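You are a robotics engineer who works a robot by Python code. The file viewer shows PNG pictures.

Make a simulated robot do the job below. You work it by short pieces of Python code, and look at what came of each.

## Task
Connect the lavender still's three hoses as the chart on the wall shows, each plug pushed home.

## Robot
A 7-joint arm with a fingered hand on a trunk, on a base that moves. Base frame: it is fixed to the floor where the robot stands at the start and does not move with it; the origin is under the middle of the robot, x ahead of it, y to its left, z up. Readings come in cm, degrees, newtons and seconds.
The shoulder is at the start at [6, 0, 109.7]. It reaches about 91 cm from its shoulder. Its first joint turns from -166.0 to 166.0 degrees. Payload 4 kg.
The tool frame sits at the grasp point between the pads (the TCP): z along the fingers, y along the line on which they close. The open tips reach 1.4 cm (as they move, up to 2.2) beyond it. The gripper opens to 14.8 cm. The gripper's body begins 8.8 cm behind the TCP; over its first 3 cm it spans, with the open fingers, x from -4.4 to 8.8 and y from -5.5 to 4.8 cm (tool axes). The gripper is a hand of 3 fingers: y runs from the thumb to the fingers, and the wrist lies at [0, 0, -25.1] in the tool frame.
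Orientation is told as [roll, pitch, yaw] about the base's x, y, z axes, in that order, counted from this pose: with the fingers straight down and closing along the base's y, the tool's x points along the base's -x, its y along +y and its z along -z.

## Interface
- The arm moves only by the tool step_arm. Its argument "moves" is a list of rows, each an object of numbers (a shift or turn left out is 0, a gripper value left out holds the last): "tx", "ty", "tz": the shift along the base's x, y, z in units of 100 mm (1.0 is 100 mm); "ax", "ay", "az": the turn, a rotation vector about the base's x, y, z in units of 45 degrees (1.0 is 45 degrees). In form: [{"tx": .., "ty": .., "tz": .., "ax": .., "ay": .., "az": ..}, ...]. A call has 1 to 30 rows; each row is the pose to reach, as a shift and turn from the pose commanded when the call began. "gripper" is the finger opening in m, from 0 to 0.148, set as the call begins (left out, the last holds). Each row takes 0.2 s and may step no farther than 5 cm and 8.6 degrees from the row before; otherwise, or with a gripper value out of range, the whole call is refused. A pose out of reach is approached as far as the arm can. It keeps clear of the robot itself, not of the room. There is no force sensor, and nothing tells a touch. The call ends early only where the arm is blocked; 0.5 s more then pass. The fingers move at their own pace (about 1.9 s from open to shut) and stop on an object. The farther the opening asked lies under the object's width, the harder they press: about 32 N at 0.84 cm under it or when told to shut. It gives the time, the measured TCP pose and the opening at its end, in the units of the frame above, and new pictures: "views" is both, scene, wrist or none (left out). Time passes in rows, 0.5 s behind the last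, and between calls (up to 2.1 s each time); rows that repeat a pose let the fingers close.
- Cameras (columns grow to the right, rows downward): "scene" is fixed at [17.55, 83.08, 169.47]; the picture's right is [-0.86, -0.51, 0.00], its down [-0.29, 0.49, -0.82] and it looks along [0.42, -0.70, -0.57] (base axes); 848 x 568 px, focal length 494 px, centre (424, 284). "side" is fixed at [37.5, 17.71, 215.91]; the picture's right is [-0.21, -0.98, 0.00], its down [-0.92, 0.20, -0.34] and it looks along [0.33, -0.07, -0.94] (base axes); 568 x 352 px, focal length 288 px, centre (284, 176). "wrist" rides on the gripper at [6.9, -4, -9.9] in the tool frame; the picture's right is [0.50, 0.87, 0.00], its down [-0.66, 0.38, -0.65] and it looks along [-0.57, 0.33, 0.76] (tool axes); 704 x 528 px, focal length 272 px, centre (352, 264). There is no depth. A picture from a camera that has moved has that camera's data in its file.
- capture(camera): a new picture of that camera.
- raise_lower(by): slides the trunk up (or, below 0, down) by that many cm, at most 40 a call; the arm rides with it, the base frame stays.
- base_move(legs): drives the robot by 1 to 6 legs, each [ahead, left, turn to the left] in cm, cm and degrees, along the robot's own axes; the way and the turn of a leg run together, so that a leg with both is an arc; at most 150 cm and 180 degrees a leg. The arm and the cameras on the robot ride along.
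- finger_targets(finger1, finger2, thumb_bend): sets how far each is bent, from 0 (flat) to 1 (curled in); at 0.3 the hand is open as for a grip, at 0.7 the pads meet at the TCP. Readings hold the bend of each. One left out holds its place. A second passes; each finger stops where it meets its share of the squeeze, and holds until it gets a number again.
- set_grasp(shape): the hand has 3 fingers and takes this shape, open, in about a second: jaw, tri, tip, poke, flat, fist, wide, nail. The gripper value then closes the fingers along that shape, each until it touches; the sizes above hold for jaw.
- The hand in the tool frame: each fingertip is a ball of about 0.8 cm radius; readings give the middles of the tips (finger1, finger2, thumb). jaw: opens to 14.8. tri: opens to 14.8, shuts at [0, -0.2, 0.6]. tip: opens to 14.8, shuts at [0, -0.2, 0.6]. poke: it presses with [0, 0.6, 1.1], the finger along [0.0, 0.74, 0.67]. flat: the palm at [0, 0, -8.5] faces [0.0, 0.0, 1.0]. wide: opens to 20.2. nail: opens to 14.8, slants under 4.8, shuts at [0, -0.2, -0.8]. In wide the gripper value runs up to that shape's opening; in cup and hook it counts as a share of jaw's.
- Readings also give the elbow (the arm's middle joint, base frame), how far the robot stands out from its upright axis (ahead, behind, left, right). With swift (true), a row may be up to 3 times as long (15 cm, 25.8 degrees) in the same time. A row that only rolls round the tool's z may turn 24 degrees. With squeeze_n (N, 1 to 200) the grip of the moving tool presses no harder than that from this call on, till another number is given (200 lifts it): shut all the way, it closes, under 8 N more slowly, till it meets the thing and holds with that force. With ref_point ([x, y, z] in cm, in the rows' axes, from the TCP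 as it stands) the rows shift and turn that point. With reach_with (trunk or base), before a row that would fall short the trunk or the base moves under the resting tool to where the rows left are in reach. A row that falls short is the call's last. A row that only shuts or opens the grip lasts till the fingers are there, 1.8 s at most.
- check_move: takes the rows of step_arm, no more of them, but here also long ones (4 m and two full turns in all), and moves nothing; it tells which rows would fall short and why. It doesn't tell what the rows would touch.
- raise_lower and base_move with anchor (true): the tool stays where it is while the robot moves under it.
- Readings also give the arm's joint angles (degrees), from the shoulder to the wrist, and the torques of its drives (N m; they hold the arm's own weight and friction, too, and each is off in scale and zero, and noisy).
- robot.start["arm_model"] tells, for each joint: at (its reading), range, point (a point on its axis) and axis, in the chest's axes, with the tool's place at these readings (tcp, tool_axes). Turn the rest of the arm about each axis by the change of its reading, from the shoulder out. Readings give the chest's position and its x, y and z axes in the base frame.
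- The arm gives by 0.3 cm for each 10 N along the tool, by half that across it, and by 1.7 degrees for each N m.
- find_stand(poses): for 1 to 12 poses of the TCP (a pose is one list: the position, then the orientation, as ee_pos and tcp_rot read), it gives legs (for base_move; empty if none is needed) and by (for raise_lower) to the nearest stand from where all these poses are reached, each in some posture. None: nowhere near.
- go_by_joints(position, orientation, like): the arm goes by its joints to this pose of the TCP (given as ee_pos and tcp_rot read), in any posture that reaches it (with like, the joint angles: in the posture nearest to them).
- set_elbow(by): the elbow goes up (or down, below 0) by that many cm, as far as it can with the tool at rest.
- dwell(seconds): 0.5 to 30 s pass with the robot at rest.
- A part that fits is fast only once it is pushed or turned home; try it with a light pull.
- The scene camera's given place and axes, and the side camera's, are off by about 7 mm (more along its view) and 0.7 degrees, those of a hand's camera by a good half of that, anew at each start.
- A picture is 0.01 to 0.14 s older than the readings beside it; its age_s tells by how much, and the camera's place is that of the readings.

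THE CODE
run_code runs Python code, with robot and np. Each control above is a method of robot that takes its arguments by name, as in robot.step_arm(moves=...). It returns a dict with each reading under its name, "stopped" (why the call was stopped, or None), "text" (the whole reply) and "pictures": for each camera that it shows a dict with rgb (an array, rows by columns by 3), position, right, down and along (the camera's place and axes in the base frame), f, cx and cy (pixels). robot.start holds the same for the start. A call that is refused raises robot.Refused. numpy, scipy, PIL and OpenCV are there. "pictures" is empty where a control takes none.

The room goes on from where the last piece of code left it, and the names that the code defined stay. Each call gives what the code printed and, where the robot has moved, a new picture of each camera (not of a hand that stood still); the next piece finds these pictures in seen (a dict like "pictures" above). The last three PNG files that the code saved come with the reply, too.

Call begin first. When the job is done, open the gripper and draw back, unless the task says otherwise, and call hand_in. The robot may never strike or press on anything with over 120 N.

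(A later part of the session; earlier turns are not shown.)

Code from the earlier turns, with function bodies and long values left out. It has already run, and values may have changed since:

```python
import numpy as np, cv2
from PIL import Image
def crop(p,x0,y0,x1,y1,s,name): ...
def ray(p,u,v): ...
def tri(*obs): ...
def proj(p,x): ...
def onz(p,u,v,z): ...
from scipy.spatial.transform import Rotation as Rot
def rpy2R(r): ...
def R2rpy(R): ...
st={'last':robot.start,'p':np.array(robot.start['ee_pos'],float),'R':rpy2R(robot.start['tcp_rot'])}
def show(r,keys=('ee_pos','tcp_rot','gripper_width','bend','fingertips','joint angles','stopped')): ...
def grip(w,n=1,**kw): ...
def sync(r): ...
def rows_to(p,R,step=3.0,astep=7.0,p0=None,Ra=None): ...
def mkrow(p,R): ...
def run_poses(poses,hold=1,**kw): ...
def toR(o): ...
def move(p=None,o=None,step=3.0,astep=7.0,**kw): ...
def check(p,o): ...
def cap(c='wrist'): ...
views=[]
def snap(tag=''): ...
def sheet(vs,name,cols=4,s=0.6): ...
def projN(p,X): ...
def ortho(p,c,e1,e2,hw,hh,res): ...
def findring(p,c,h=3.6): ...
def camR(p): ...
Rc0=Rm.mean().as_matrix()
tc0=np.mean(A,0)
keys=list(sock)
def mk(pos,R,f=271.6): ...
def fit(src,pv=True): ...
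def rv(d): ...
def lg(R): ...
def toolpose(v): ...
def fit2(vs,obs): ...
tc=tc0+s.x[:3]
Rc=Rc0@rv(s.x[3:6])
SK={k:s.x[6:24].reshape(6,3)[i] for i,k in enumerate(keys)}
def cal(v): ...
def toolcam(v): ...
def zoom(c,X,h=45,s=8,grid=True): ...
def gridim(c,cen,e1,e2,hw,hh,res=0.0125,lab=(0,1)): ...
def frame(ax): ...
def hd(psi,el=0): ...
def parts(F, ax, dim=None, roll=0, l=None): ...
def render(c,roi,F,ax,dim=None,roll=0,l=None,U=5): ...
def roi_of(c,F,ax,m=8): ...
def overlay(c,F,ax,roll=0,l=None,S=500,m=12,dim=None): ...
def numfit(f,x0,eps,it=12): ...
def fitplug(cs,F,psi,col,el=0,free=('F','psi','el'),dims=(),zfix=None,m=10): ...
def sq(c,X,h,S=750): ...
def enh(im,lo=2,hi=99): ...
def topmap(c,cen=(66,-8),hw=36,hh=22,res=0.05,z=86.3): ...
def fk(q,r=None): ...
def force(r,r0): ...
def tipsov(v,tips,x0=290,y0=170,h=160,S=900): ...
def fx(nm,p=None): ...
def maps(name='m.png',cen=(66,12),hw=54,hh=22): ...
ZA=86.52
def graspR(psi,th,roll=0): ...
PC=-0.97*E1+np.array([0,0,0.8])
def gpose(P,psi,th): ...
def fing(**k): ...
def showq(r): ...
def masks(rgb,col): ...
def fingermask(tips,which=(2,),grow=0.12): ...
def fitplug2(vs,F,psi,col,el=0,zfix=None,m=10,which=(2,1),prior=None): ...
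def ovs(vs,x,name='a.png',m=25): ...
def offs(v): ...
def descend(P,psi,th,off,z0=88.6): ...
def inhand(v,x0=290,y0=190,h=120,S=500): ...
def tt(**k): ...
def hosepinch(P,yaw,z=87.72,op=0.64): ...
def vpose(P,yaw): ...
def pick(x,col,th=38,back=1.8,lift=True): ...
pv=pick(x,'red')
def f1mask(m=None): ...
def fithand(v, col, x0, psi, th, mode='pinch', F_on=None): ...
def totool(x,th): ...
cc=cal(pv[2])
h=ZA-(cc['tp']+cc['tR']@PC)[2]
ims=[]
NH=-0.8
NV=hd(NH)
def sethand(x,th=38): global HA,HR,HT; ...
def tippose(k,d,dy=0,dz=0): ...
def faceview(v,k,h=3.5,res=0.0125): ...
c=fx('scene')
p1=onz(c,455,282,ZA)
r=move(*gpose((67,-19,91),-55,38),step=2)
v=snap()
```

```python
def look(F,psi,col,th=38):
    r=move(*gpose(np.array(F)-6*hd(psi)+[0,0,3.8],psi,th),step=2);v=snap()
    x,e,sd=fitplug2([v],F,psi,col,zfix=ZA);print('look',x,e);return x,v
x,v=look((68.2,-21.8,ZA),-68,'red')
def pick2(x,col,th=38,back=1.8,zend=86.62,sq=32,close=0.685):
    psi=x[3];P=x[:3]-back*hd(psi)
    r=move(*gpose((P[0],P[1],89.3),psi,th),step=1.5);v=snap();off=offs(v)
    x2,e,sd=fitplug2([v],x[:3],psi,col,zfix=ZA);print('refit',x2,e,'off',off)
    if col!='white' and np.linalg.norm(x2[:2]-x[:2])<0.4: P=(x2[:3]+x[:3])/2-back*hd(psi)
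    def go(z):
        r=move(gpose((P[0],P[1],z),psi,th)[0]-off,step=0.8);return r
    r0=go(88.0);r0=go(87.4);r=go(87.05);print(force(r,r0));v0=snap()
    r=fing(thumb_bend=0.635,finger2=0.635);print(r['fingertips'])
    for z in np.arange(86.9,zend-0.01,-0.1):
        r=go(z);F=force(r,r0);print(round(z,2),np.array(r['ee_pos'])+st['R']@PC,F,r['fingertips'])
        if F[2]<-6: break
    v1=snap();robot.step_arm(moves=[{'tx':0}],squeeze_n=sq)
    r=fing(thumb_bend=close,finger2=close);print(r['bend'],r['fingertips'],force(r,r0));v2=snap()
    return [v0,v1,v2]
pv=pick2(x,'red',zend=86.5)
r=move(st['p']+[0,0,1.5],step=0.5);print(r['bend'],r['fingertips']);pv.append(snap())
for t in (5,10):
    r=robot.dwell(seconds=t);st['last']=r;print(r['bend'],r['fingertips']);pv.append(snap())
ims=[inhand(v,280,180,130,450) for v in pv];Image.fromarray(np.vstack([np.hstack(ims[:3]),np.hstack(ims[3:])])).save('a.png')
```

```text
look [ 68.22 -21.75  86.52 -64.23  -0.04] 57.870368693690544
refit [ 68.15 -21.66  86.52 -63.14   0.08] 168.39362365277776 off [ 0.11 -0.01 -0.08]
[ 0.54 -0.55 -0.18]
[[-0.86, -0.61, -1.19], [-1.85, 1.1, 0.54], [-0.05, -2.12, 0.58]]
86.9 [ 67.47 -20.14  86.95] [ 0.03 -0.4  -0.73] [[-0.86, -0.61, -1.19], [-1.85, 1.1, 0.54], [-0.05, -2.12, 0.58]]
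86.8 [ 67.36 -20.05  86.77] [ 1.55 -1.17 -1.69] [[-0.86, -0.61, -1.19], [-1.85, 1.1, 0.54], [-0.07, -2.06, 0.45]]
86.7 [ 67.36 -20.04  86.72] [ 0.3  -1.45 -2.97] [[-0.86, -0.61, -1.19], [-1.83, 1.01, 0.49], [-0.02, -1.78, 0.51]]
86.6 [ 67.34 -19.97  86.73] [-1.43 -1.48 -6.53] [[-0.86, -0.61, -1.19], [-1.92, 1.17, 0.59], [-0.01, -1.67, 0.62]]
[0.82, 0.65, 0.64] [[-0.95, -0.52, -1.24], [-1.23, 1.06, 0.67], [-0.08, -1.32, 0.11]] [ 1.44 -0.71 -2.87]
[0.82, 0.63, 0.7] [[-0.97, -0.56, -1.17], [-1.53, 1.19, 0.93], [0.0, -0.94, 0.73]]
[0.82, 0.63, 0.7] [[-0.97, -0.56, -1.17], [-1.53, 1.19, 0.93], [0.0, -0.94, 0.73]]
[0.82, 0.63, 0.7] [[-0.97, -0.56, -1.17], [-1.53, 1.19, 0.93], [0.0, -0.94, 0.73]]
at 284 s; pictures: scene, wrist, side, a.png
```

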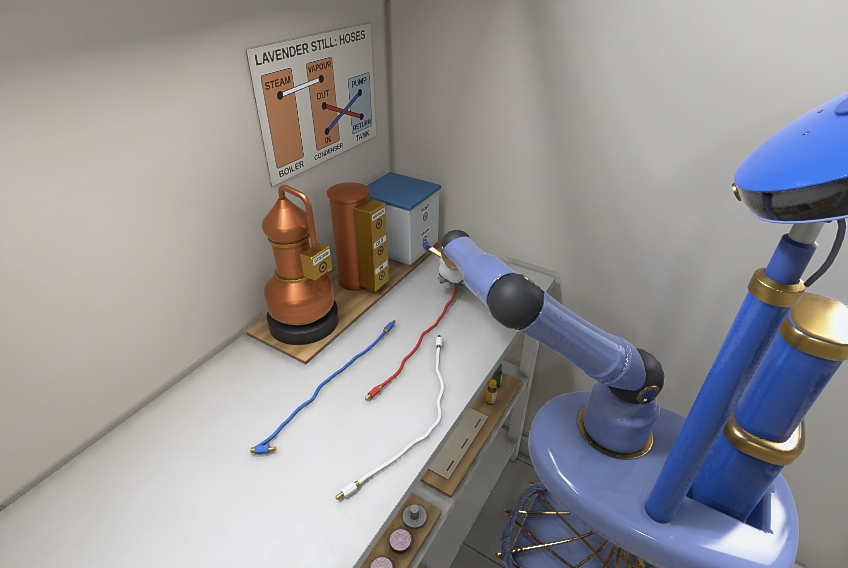

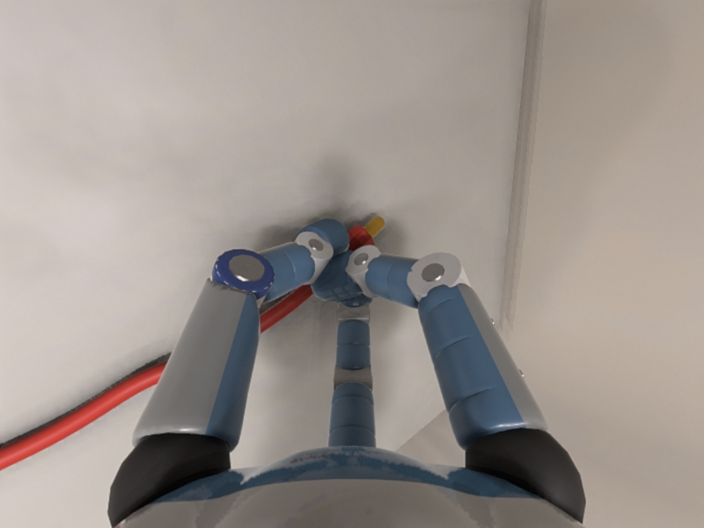

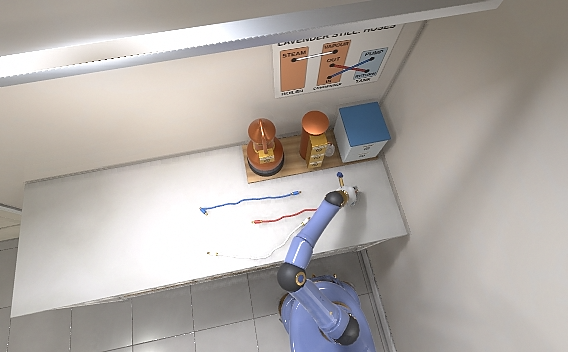

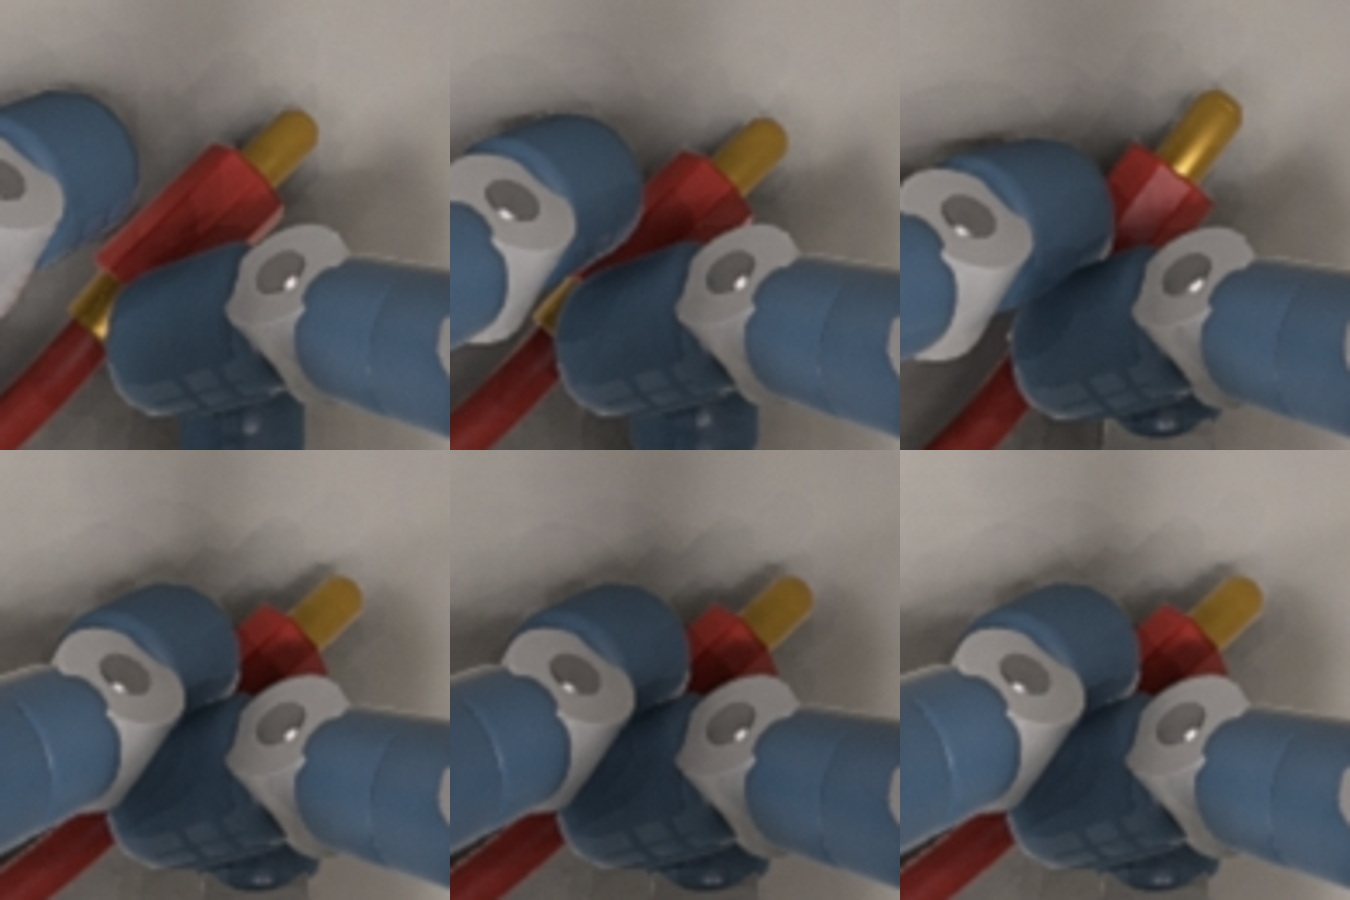

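```python
ims=[]
for mode in ('pinch','free'):
    x,e,sd,c,mid,dl=fithand(pv[-1],'red',[2.0,-0.4,-0.2,0,0],0,38,mode);print(mode,x,e,sd,'mid',mid,dl,'tip',x[:3]+1.4*hd(x[3],x[4]));ims.append(overlay(c,x[:3],hd(x[3],x[4])))
    globals()['x_'+mode]=x
Image.fromarray(np.hstack(ims)).save('b.png')
def pcw(): return st['p']+st['R']@PC
P0=pcw();vs=[]
for ps in (-45,-25,-5):
    r=move(*gpose(P0+[(ps+64)*0.06,-(ps+64)*0.04,0.7],ps,38),step=1,astep=4);print(r['fingertips']);vs.append(snap())
Image.fromarray(np.hstack([inhand(v,280,180,130,450) for v in [pv[-1]]+vs])).save('a.png')
```

```text
pinch [ 2.13 -0.63 -0.26 -4.51  0.22] 2.2416980766973933 [0.04 0.05 0.11 1.5  1.19] mid [ 0.31 -0.49  0.2 ] [0.08 2.61 0.32] tip [ 3.53 -0.74 -0.25]
free [ 2.17 -0.68 -0.34 -4.51  0.84] 2.194518076419982 [0.18 0.25 0.38 1.84 2.08] mid [ 0.31 -0.49  0.2 ] [0.08 2.61 0.32] tip [ 3.57 -0.79 -0.32]
[[-0.97, -0.56, -1.17], [-1.53, 1.19, 0.93], [0.0, -0.94, 0.73]]
[[-0.97, -0.56, -1.17], [-1.53, 1.19, 0.93], [0.0, -0.94, 0.73]]
[[-0.97, -0.56, -1.17], [-1.53, 1.19, 0.93], [0.0, -0.94, 0.73]]
at 288 s; pictures: scene, wrist, side, b.png, a.png
```

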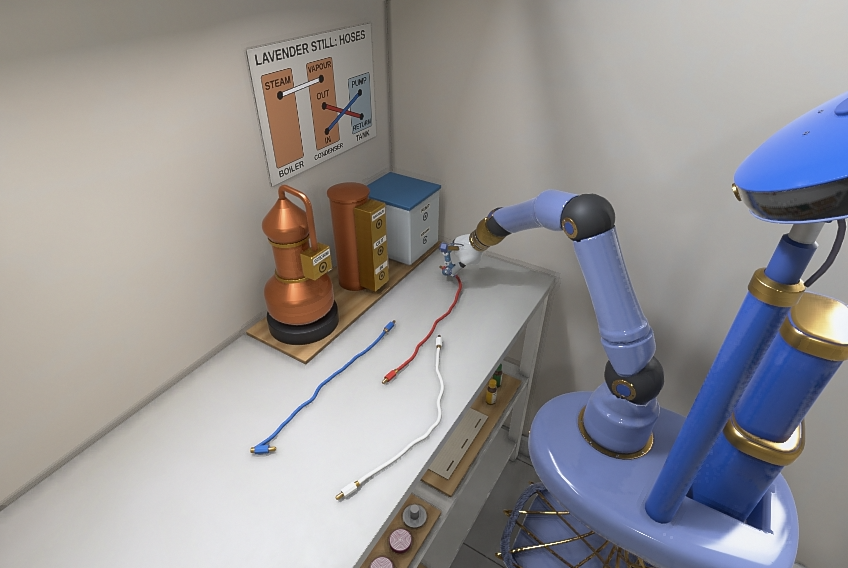

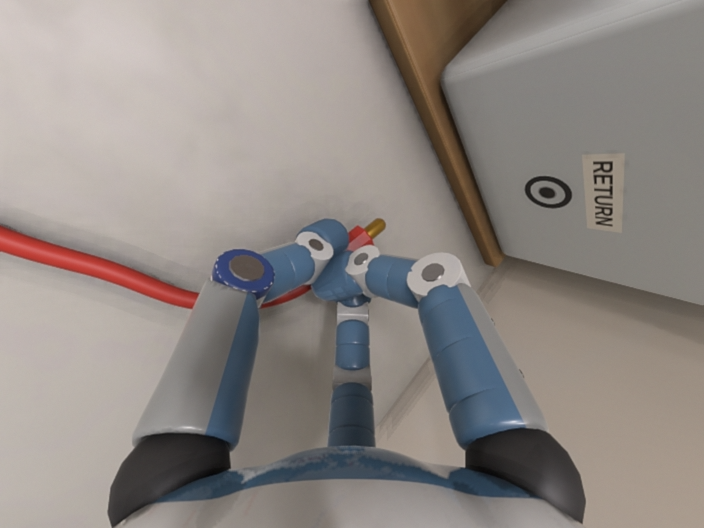

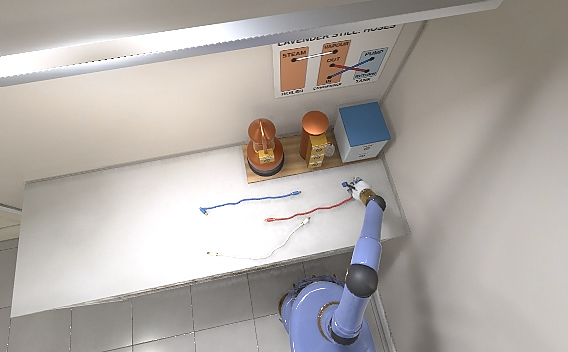

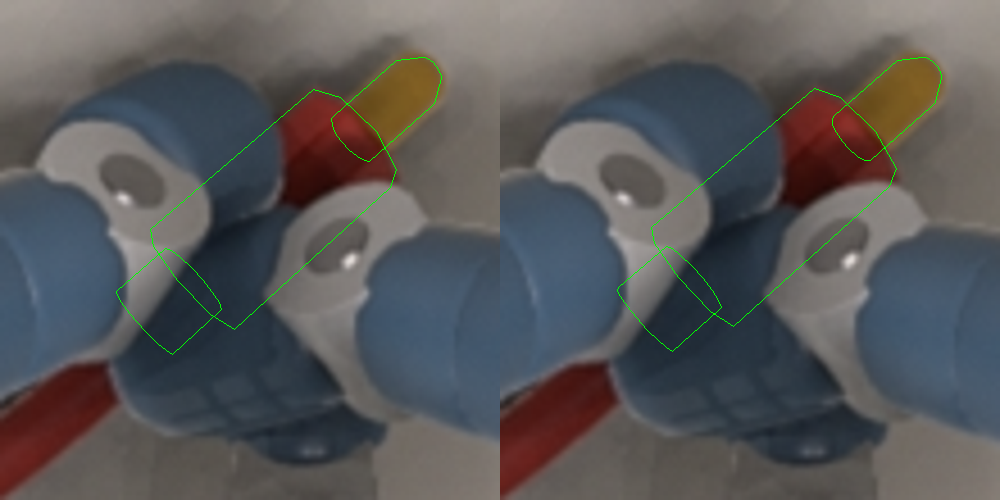

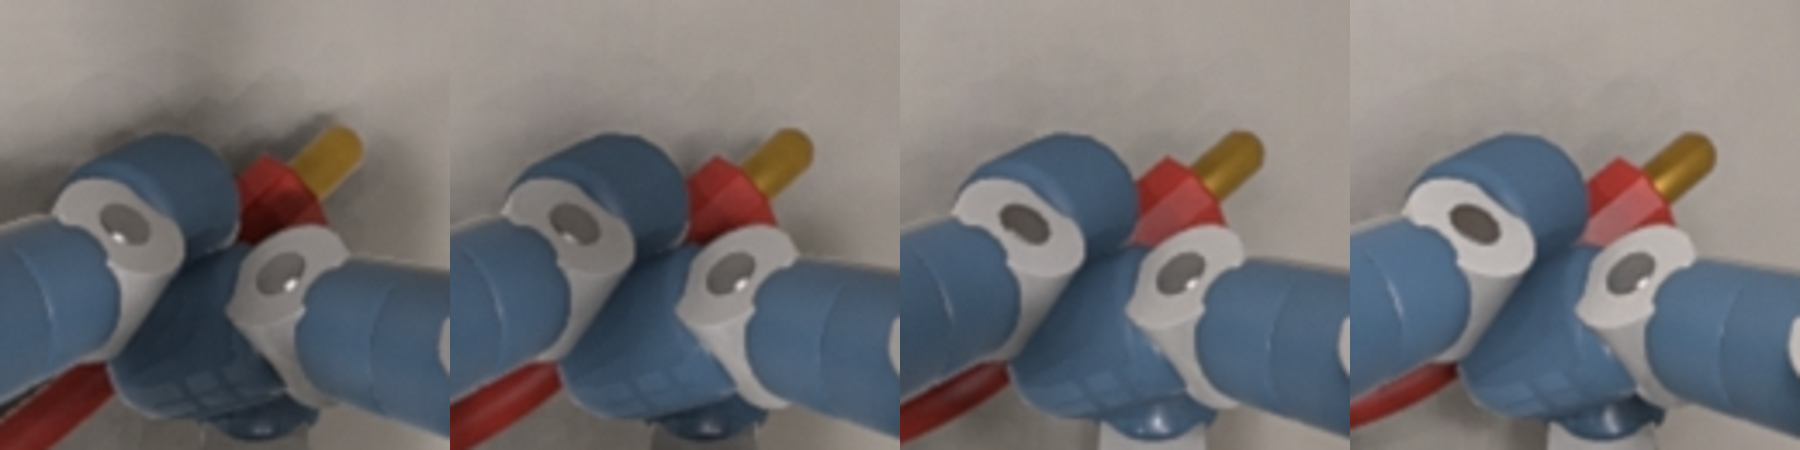

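```python
sethand(x_pinch)
r=move(*tippose('RET',-6),step=1.0,astep=4);showq(r);va=snap()
r=move(*tippose('RET',-3),step=1.0);vb=snap()
r=move(*tippose('RET',-1.2),step=1.0);showq(r);vc=snap();print(r['fingertips'])
def ringfit(v,k,col_occl=True):
    # socket centre in the world by this view's camera pose: 3-D fit of the dark ring (size known)
    c=cal(v);X,mx,_,uv=findring(c,SK[k],2.4);return X,round(mx,2),uv
for k in ('RET','PUMP'):
    o=[]
    for v in (va,vb,vc):
        X,mx,uv=ringfit(v,k);print(k,X,mx);o.append((cal(v),*uv))
    print(tri(*o))
x,e,sd,c,mid,dl=fithand(vc,'red',x_pinch,0,38,'pinch');print(x,e,'tip',x[:3]+1.4*hd(x[3],x[4]))
Image.fromarray(np.hstack([inhand(vc,300,170,130,561),faceview(vc,'RET'),overlay(c,x[:3],hd(x[3],x[4]),S=561)])).save('a.png')
```

```text
[73.29, -28.38, 93.94] [20.9, 32.0, -140.1] q [19.5, 31.6, -22.7, 82.6, 50.4, 47.8, -8.7] elbow [34.78, -8.19, 122.53] trunk [-39.2, 19.8] None
[78.12, -28.42, 94.01] [20.8, 32.0, -140.1] q [18.7, 39.2, -22.9, 70.1, 49.0, 50.5, -1.8] elbow [38.28, -8.99, 119.45] trunk [-39.2, 19.8] None
[[-0.97, -0.56, -1.17], [-1.62, 1.08, 0.9], [0.0, -0.94, 0.73]]
RET [ 82.42 -28.75  92.64] 0.85
RET [ 82.42 -28.83  92.52] 0.88
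RET [ 82.42 -28.79  92.6 ] 0.87
(array([ 82.3 , -28.7 ,  92.73]), [0.02, 0.04, 0.03])
PUMP [ 82.44 -28.79 100.55] 0.85
PUMP [ 82.44 -28.83 100.47] 0.87
PUMP [ 82.44 -28.83 100.55] 0.87
(array([ 82.34, -28.74, 100.57]), [0.02, 0.05, 0.03])
[ 2.13 -0.73 -0.21 -8.02  1.87] 136.14037737421745 tip [ 3.51 -0.92 -0.17]
at 292 s; pictures: scene, wrist, side, a.png
```

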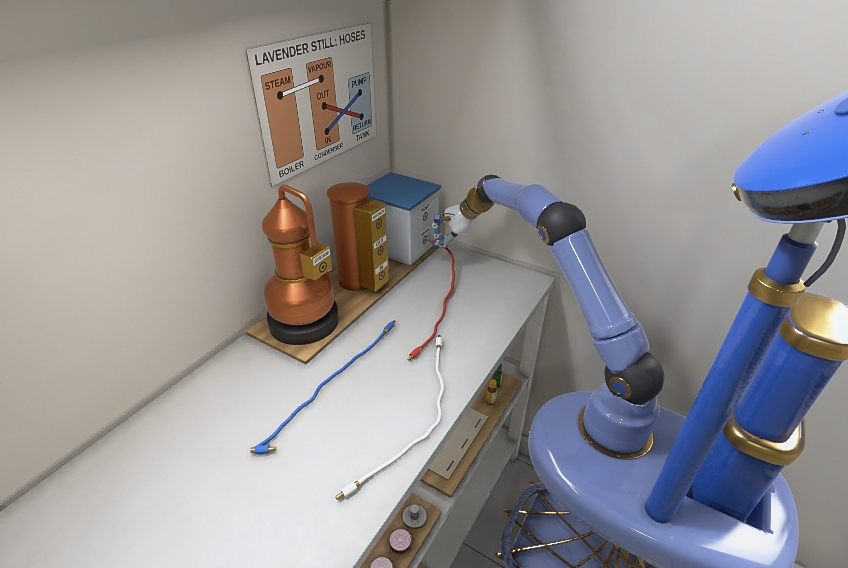

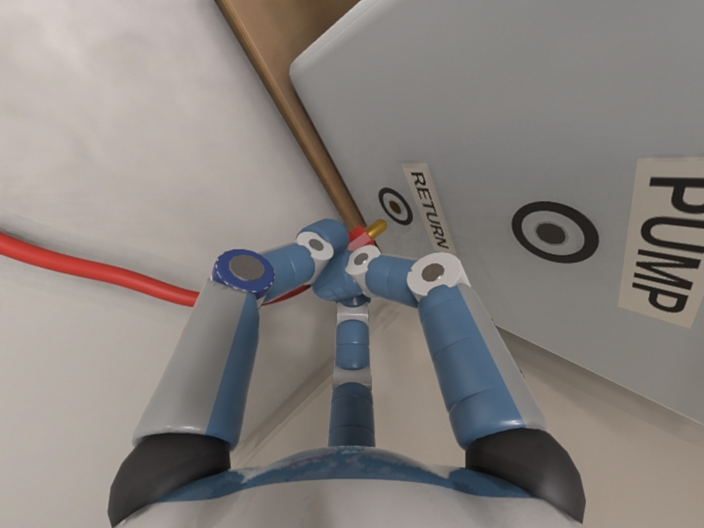

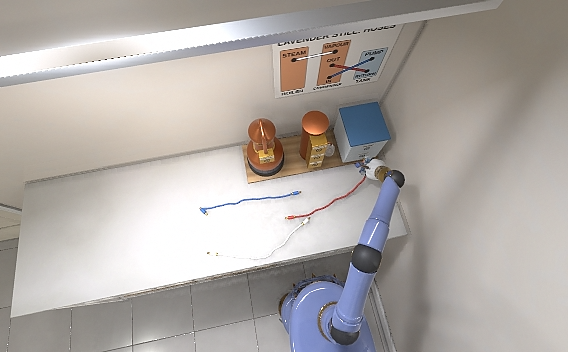

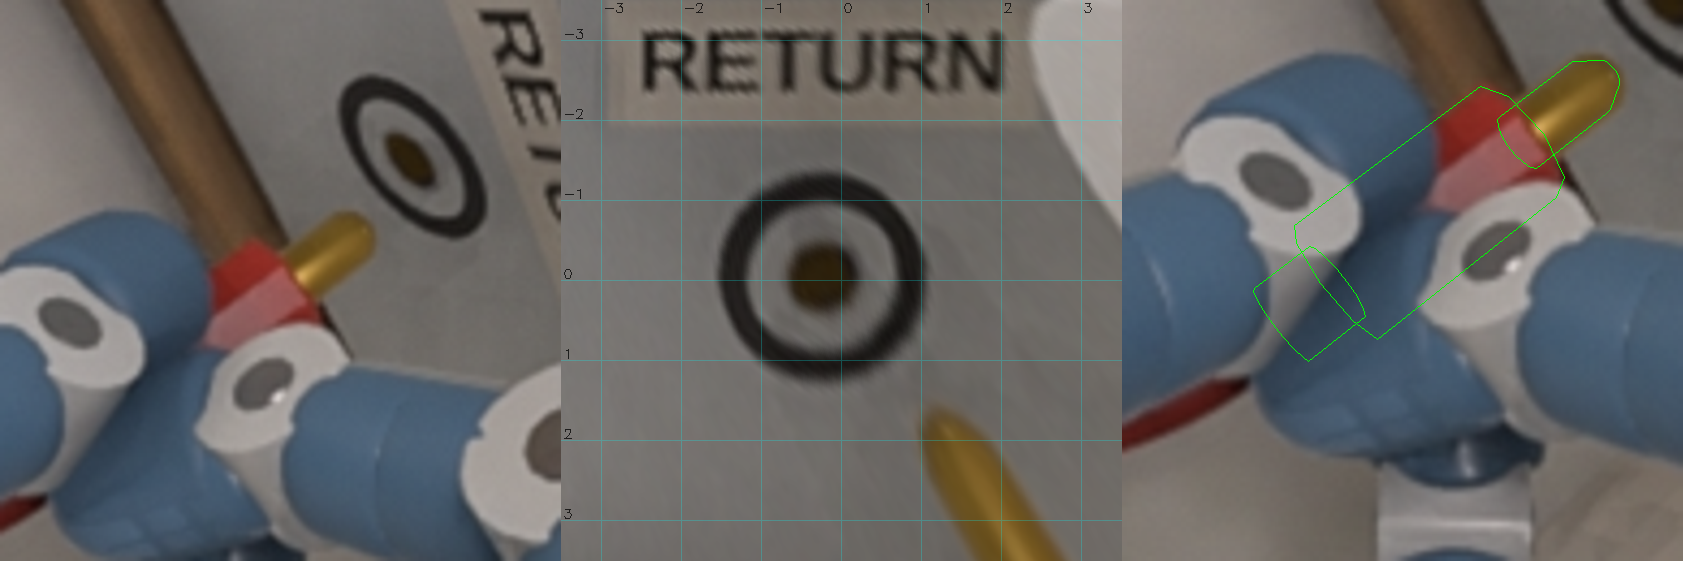

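```python
def occ(v):
    return None
obs2=[];use=[]
for i,v in enumerate(views):
    c=cal(v);got=[]
    for k in keys:
        d=SK[k]-c['position']
        if d@c['along']<3 or d[0]/np.linalg.norm(d)<0.33: continue
        uv=proj(c,SK[k])
        if not(15<uv[0]<690 and 15<uv[1]<513): continue
        X,mx,_,uv=findring(c,SK[k],2.4)
        if mx>0.84: got.append((k,uv))
    if got and (not use or np.linalg.norm(views[use[-1]]['ee']-v['ee'])>1.0):
        use.append(i);obs2+=[(len(use)-1,k,uv) for k,uv in got]
print(len(views),use,len(obs2))
s2=fit2([views[i] for i in use],obs2)
print(tc0+s2.x[:3],tc)
E=s2.x[24:].reshape(-1,6);print(np.c_[use,E])
```

```text
66 [0, 1, 2, 3, 4, 5, 6, 7, 8, 9, 10, 11, 12, 20, 21, 22, 23, 24, 26, 27, 36, 49, 50, 61, 62, 63, 64, 65] 71
rms px 0.08323449802243862 [ 0.48 -0.14 -0.16  0.01  0.14  0.53] [0.03 0.02 0.05 0.05 0.04 0.04 0.03 0.03 0.04 0.03 0.02 0.04 0.03 0.02
 0.04 0.04 0.03 0.05 0.04 0.02 0.05 0.09 0.06 0.05]
[[ 82.85  -6.44 108.57]
 [ 82.85  -6.44 100.56]
 [ 82.84  -6.45  92.56]
 [ 82.49 -28.97 100.55]
 [ 82.47 -28.95  92.56]
 [ 83.08  14.99 107.59]]
[0.03 0.03 0.03 0.02 0.02 0.03]
[  7.29  -4.1  -10.2 ] [  7.33  -4.14 -10.17]
[[ 0.    0.    0.06 -0.01  0.01 -0.01  0.07]
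 [ 1.    0.07  0.01 -0.02 -0.02 -0.01  0.03]
 [ 2.    0.08  0.04  0.01  0.04  0.   -0.03]
 [ 3.   -0.01  0.02 -0.04  0.02  0.02  0.01]
 [ 4.    0.04 -0.03 -0.07 -0.02  0.01 -0.01]
 [ 5.    0.   -0.09 -0.    0.02 -0.   -0.04]
 [ 6.   -0.    0.01  0.01  0.02 -0.    0.  ]
 [ 7.   -0.04  0.01  0.07 -0.02 -0.03  0.01]
 [ 8.   -0.06  0.02 -0.   -0.01  0.02 -0.07]
 [ 9.    0.01 -0.03  0.04 -0.03 -0.02 -0.  ]
 [10.   -0.03 -0.01 -0.03  0.01  0.02  0.01]
 [11.    0.01 -0.03  0.01 -0.01 -0.01 -0.01]
 [12.    0.02  0.04 -0.01 -0.03 -0.    0.04]
 [20.   -0.01 -0.02  0.04 -0.02 -0.02 -0.02]
 [21.   -0.   -0.01  0.02 -0.01 -0.01 -0.  ]
 [22.    0.03  0.01  0.02 -0.02 -0.01  0.03]
 [23.   -0.04 -0.01 -0.04  0.02  0.02 -0.03]
 [24.   -0.01 -0.   -0.02  0.01  0.01 -0.01]
 [26.   -0.01 -0.02  0.05 -0.03 -0.02 -0.02]
 [27.   -0.02  0.01 -0.04  0.02  0.02 -0.01]
 [36.   -0.04  0.03 -0.06  0.05  0.03 -0.02]
 [49.   -0.02  0.06  0.04  0.03 -0.02  0.01]
 [50.    0.05  0.01  0.03 -0.02 -0.    0.  ]
 [61.    0.02  0.02 -0.01  0.    0.01  0.01]
 [62.    0.    0.02 -0.02  0.    0.01  0.01]
 [63.   -0.06 -0.04 -0.01 -0.02  0.02 -0.01]
 [64.   -0.   -0.01  0.06  0.03 -0.02 -0.  ]
 [65.    0.01 -0.03 -0.02 -0.03  0.02 -0.  ]]
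at 292 s; pictures: none, as the robot has not moved
```

```python
tc=tc0+s2.x[:3];Rc=Rc0@rv(s2.x[3:6]);SK={k:s2.x[6:24].reshape(6,3)[i].copy() for i,k in enumerate(keys)}
for v in (va,vb):
    x,e,sd,c,mid,dl=fithand(v,'red',x_pinch,0,38,'pinch');print(x,e,'tip',x[:3]+1.4*hd(x[3],x[4]))
xh=fithand(va,'red',x_pinch,0,38,'pinch')[0]
sethand(xh)
def tipnow(v,k):
    c=cal(v);T=c['tp']+c['tR']@HT;X,mx,uv=ringfit(v,k)
    if mx<0.75: X=SK[k]
    d=T-X;return np.array([d@NV,d@np.cross([0,0,1],NV),d[2]]),mx,c['tR']@HA
r=move(*tippose('RET',-1.2),step=0.5);v=snap();d,mx,a=tipnow(v,'RET');print(d,mx,a)
cor=np.array([-(d[0]+1.2),-d[1],-d[2]])
def tp2(k,d): return tippose(k,d+cor[0],cor[1],cor[2])
r=move(*tp2('RET',-0.7),step=0.5);v=snap();d,mx,a=tipnow(v,'RET');print(d,mx,a)
cor+=0.5*np.array([-(d[0]+0.7),-d[1],-d[2]])
r0=r=move(*tp2('RET',-0.3),step=0.5);v=snap();d,mx,a=tipnow(v,'RET');print(d,mx,a,cor)
Image.fromarray(np.hstack([inhand(v,330,180,90,561),faceview(v,'RET',2.5,0.00892)[:561]])).save('a.png')
```

```text
[ 2.01 -0.69  0.03 -7.31  1.24] 42.22170134024707 tip [ 3.4  -0.87  0.06]
[ 1.98 -0.6   0.2  -4.6   2.09] 145.54275942723547 tip [ 3.37 -0.71  0.25]
[-1.09 -0.06 -0.13] 0.89 [ 1.   -0.02 -0.01]
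[-0.62 -0.09 -0.18] 0.84 [ 1.   -0.02 -0.01]
[-0.33  0.04  0.15] 0.8 [ 1.   -0.02 -0.01] [-0.15  0.11  0.22]
at 294 s; pictures: scene, wrist, side, a.png
```

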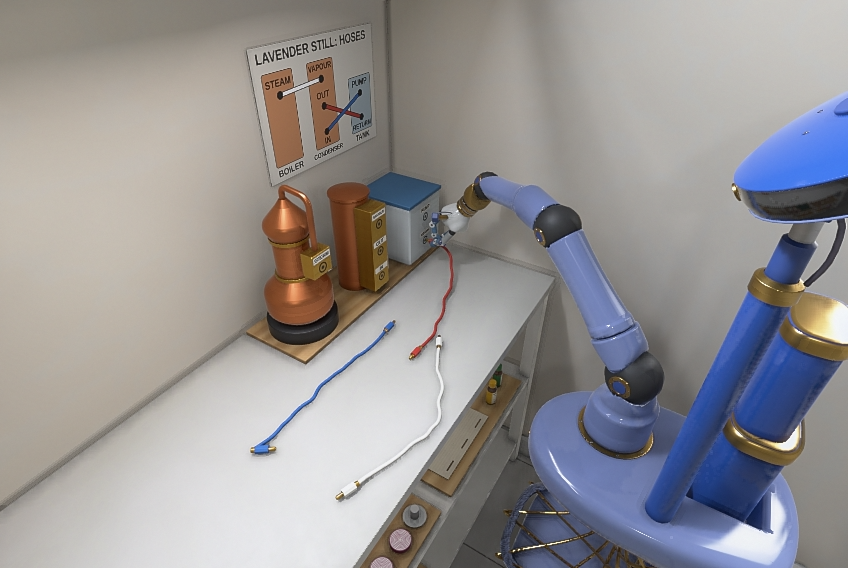

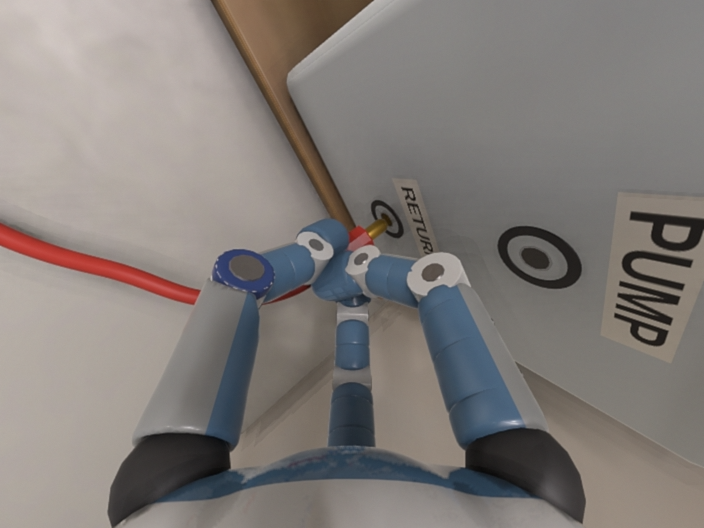

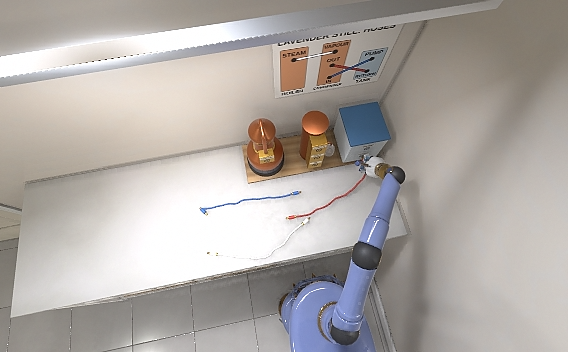

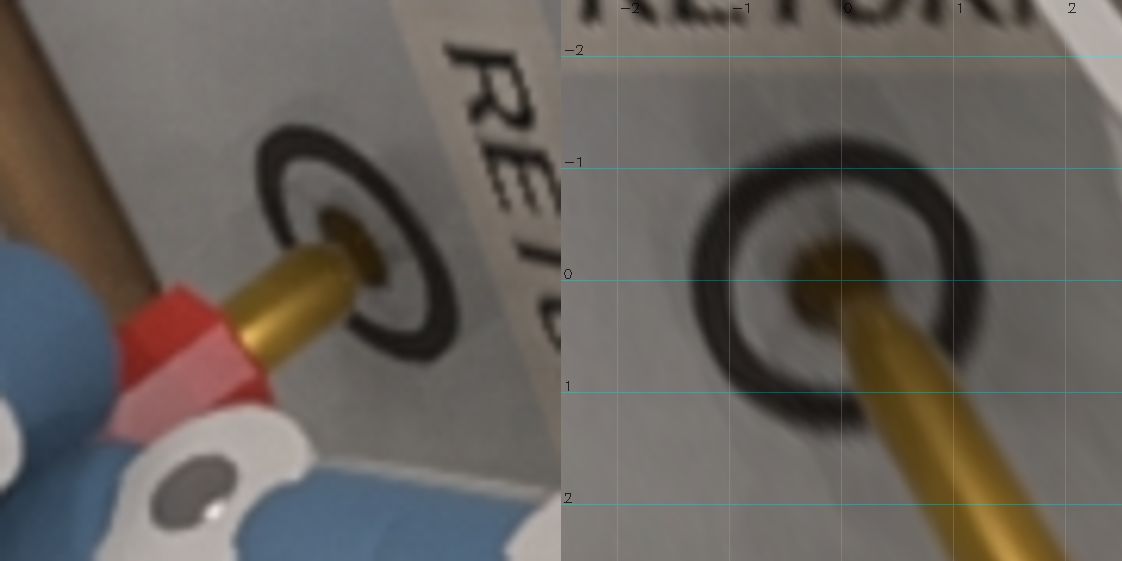

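```python
cor[2]-=0.05
def push(k,ds,r0,fmax=9):
    vs=[]
    for dd in ds:
        r=move(*tp2(k,dd),step=0.3);F=force(r,r0);v=snap();c=cal(v);T=c['tp']+c['tR']@HT-SK[k];vs.append(v)
        print(round(dd,2),'tip',T,'F',F,r['fingertips'][1:])
        if np.linalg.norm(F)>fmax or r['stopped']: break
    return vs
def strip(vs,name='a.png',cols=4,S=420):
    ims=[inhand(v,325,185,90,S) for v in vs]
    while len(ims)%cols: ims.append(ims[0]*0)
    Image.fromarray(np.vstack([np.hstack(ims[i:i+cols]) for i in range(0,len(ims),cols)])).save(name)
vs=push('RET',[-0.1,0.1,0.3,0.5,0.7],r0);strip(vs,cols=3)
```

```text
-0.1 tip [-0.08  0.1   0.09] F [0.25 0.21 0.17] [[-1.62, 1.08, 0.9], [0.0, -0.94, 0.73]]
0.1 tip [0.09 0.08 0.11] F [-0.85  0.87  0.8 ] [[-1.62, 1.08, 0.9], [0.0, -0.94, 0.73]]
0.3 tip [0.39 0.13 0.05] F [ 1.46 -0.18  0.32] [[-1.67, 0.95, 0.87], [0.0, -0.94, 0.73]]
0.5 tip [0.47 0.14 0.06] F [1.75 0.6  0.74] [[-1.69, 0.98, 0.83], [0.0, -0.94, 0.73]]
0.7 tip [0.66 0.04 0.1 ] F [3.85 0.03 0.49] [[-1.69, 0.98, 0.83], [0.0, -0.94, 0.73]]
at 297 s; pictures: scene, wrist, side, a.png
```

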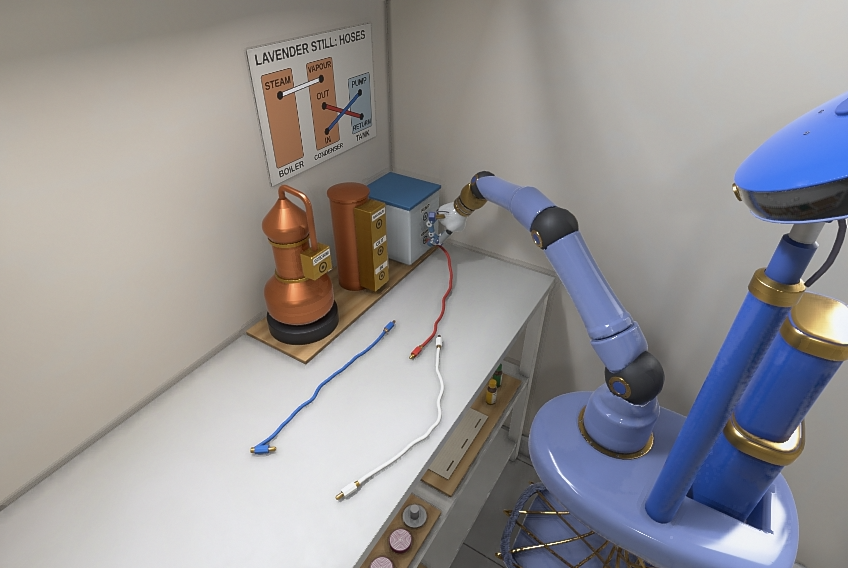

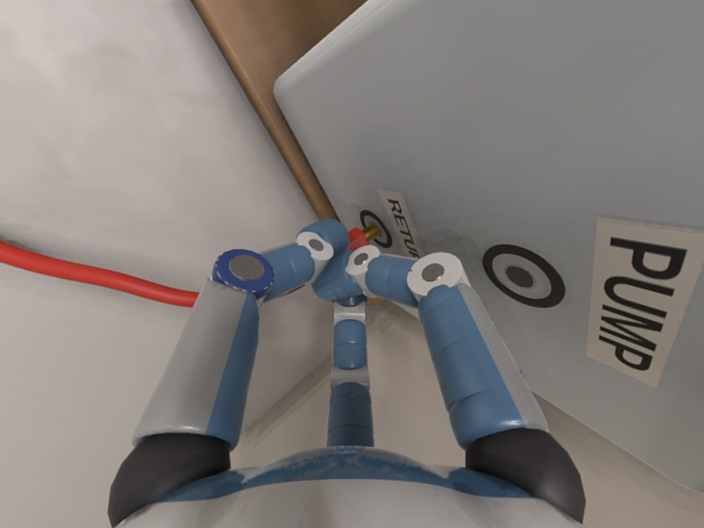

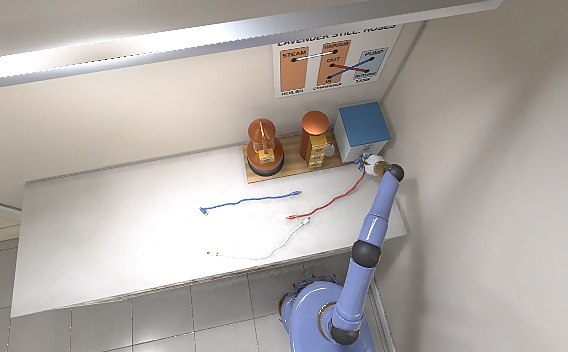

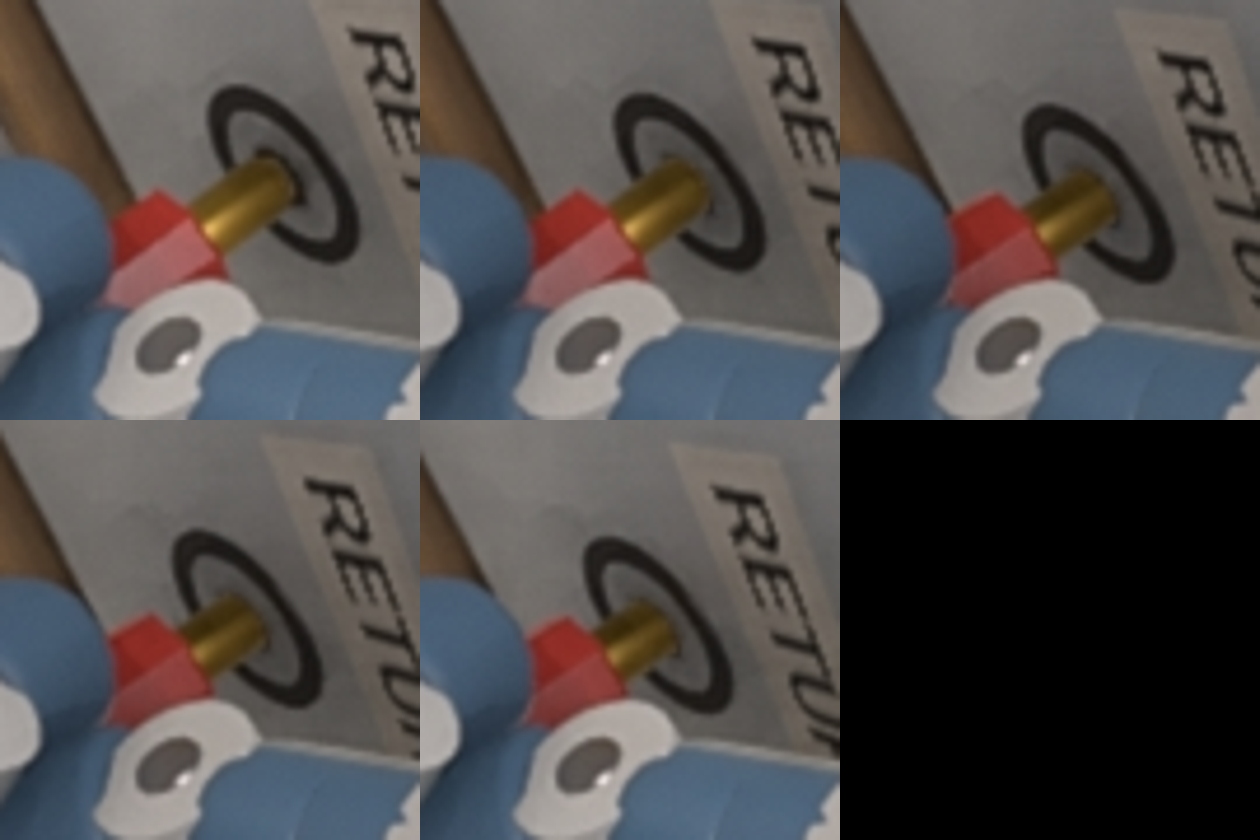

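```python
cor[1]-=0.08;cor[2]-=0.08
vs=push('RET',[0.85,1.05,1.25,1.45,1.6,1.75],r0,fmax=14);strip(vs,cols=3)
```

```text
0.85 tip [0.63 0.04 0.08] F [ 4.21 -0.51  0.21] [[-1.72, 0.9, 0.92], [0.0, -0.94, 0.73]]
1.05 tip [ 0.84  0.02 -0.01] F [ 5.12  0.35 -0.25] [[-1.72, 0.9, 0.92], [0.0, -0.94, 0.73]]
1.25 tip [ 1.08 -0.09  0.12] F [ 5.49  0.43 -0.67] [[-1.65, 0.83, 0.88], [0.0, -0.94, 0.73]]
1.45 tip [ 1.21 -0.08  0.1 ] F [ 5.91  0.66 -1.51] [[-1.71, 0.82, 0.76], [0.0, -0.94, 0.73]]
1.6 tip [ 1.33 -0.11  0.09] F [ 6.24  0.28 -1.49] [[-1.71, 0.82, 0.76], [0.0, -0.94, 0.73]]
1.75 tip [ 1.48 -0.13  0.09] F [ 5.31  0.68 -1.11] [[-1.56, 0.8, 0.88], [0.0, -0.94, 0.73]]
at 300 s; pictures: scene, wrist, side, a.png
```

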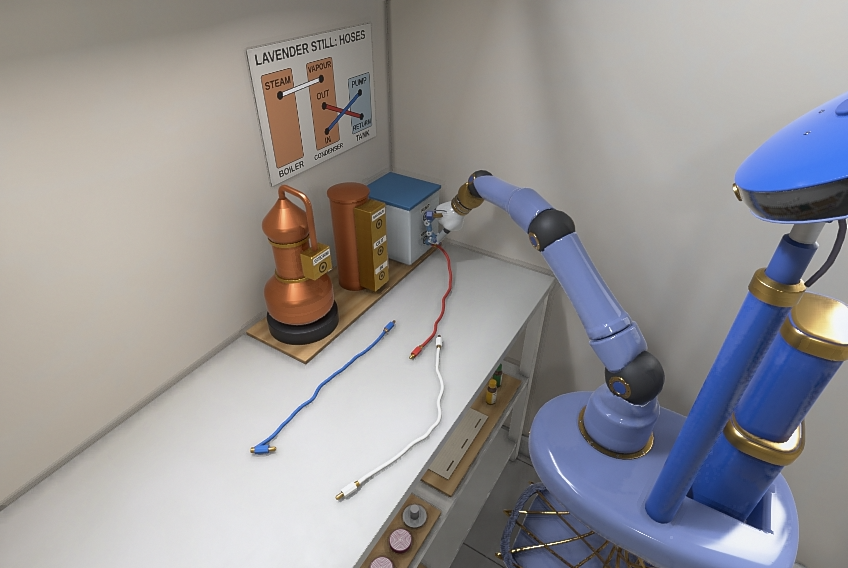

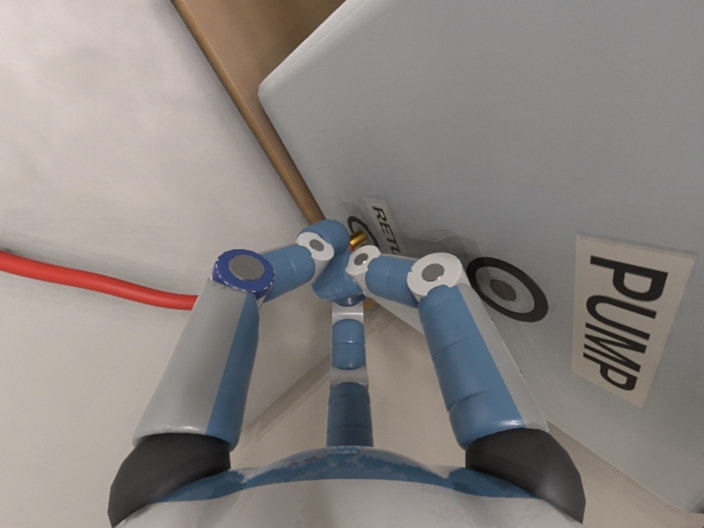

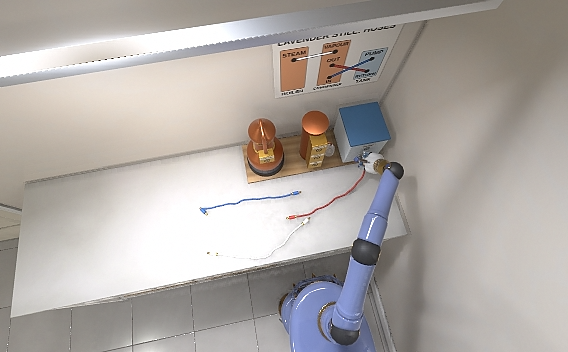

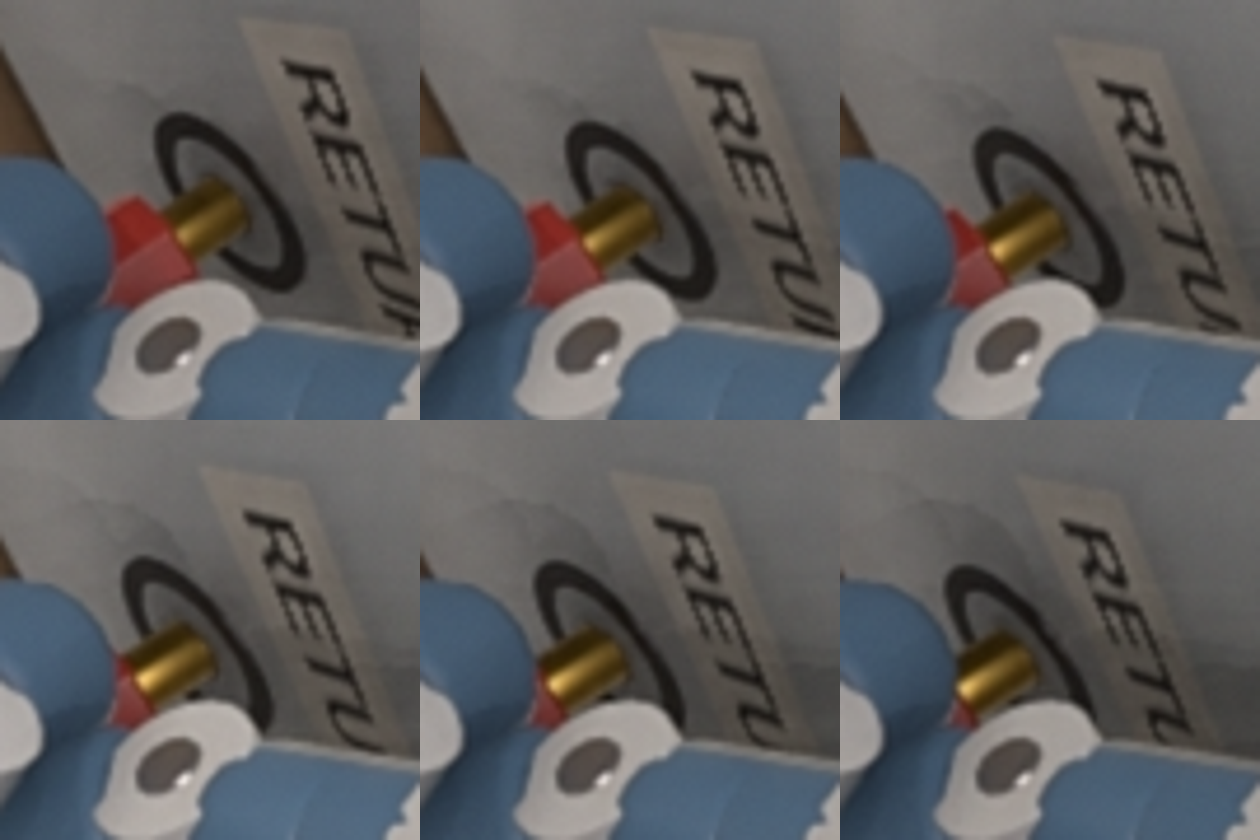

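```python
c=fx('scene');v=snap()
a=sq(c,SK['RET']-NV*3,24,700)
cc=cal(v)
b=inhand(v,260,190,140,700)
s=700/140
for el in (0,):
    for p in parts(SK['RET']-0.92*hd(NH,el),hd(NH,el))[:4]:
        uv=(projN(cc,p)-[260,190])*s-0.5; cv2.polylines(b,[cv2.convexHull(uv.round().astype(np.int32))],True,(0,255,0),1)
Image.fromarray(np.hstack([a,b])).save('a.png');print(st['last']['text'])
```

```text
time: 300.3
ee_pos: [80.71, -28.48, 93.91]
tcp_rot: [20.1, 30.9, -138.2]
gripper_width: 0.61
shape: fingers
bend: [0.82, 0.64, 0.7]
fingertips: [[-0.97, -0.56, -1.17], [-1.56, 0.8, 0.88], [0.0, -0.94, 0.73]]
joint angles: [19.7, 45.5, -22.8, 58.3, 47.3, 56.1, 2.0]
joint torques: [-2.63, -17.91, -0.52, -8.68, 0.71, -1.14, 0.04]
elbow: [40.24, -10.07, 116.9]
joints allow a turn about the tool's z of: [170.0, -210.0]
trunk travel left (down, up): [-39.2, 19.8]
robot x, y, heading: [10.02, -0.26, -0.1]
stands out: [72.8, 31.9, 32.9, 35.7]
chest position: [9.93, 0.06, 95.71]
chest axes: [[1.0, -0.0033, 0.0005], [0.0033, 1.0, 0.0], [-0.0005, 0.0, 1.0]]
at 300 s; pictures: a.png
```

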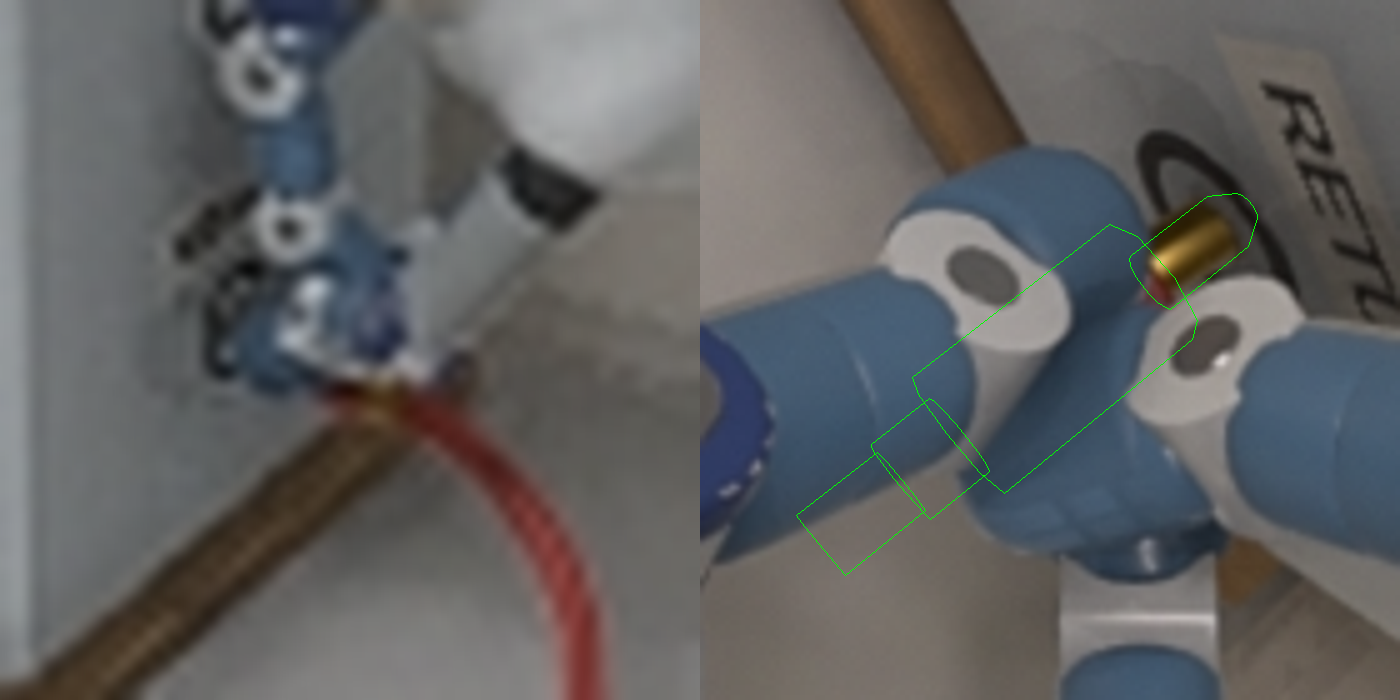

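```python
r=move(*tp2('RET',1.55),step=0.3,squeeze_n=64);print(force(r,r0),r['fingertips']);vs=[snap()]
r=fing(finger2=0.70);print(r['bend'],r['fingertips'],force(r,r0));vs.append(snap())
vs+=push('RET',[1.75,1.95,2.1],r0,fmax=18);strip(vs,cols=3)
```

```text
[ 3.15  0.66 -1.42] [[-0.97, -0.56, -1.17], [-1.56, 0.8, 0.88], [0.02, -0.72, 0.63]]
[0.82, 0.64, 0.7] [[-0.97, -0.56, -1.17], [-1.47, 0.83, 1.02], [0.02, -0.88, 0.71]] [ 3.78  2.08 -1.91]
1.75 tip [ 1.42 -0.19  0.05] F [ 6.02  1.88 -2.17] [[-1.47, 0.76, 0.87], [0.02, -0.88, 0.71]]
1.95 tip [ 1.53 -0.21  0.25] F [ 6.79  2.83 -0.67] [[-1.58, 0.7, 0.93], [0.02, -0.88, 0.71]]
2.1 tip [ 1.66 -0.16  0.16] F [ 8.05  2.77 -2.26] [[-1.58, 0.7, 0.93], [0.02, -0.88, 0.71]]
at 304 s; pictures: scene, wrist, side, a.png
```

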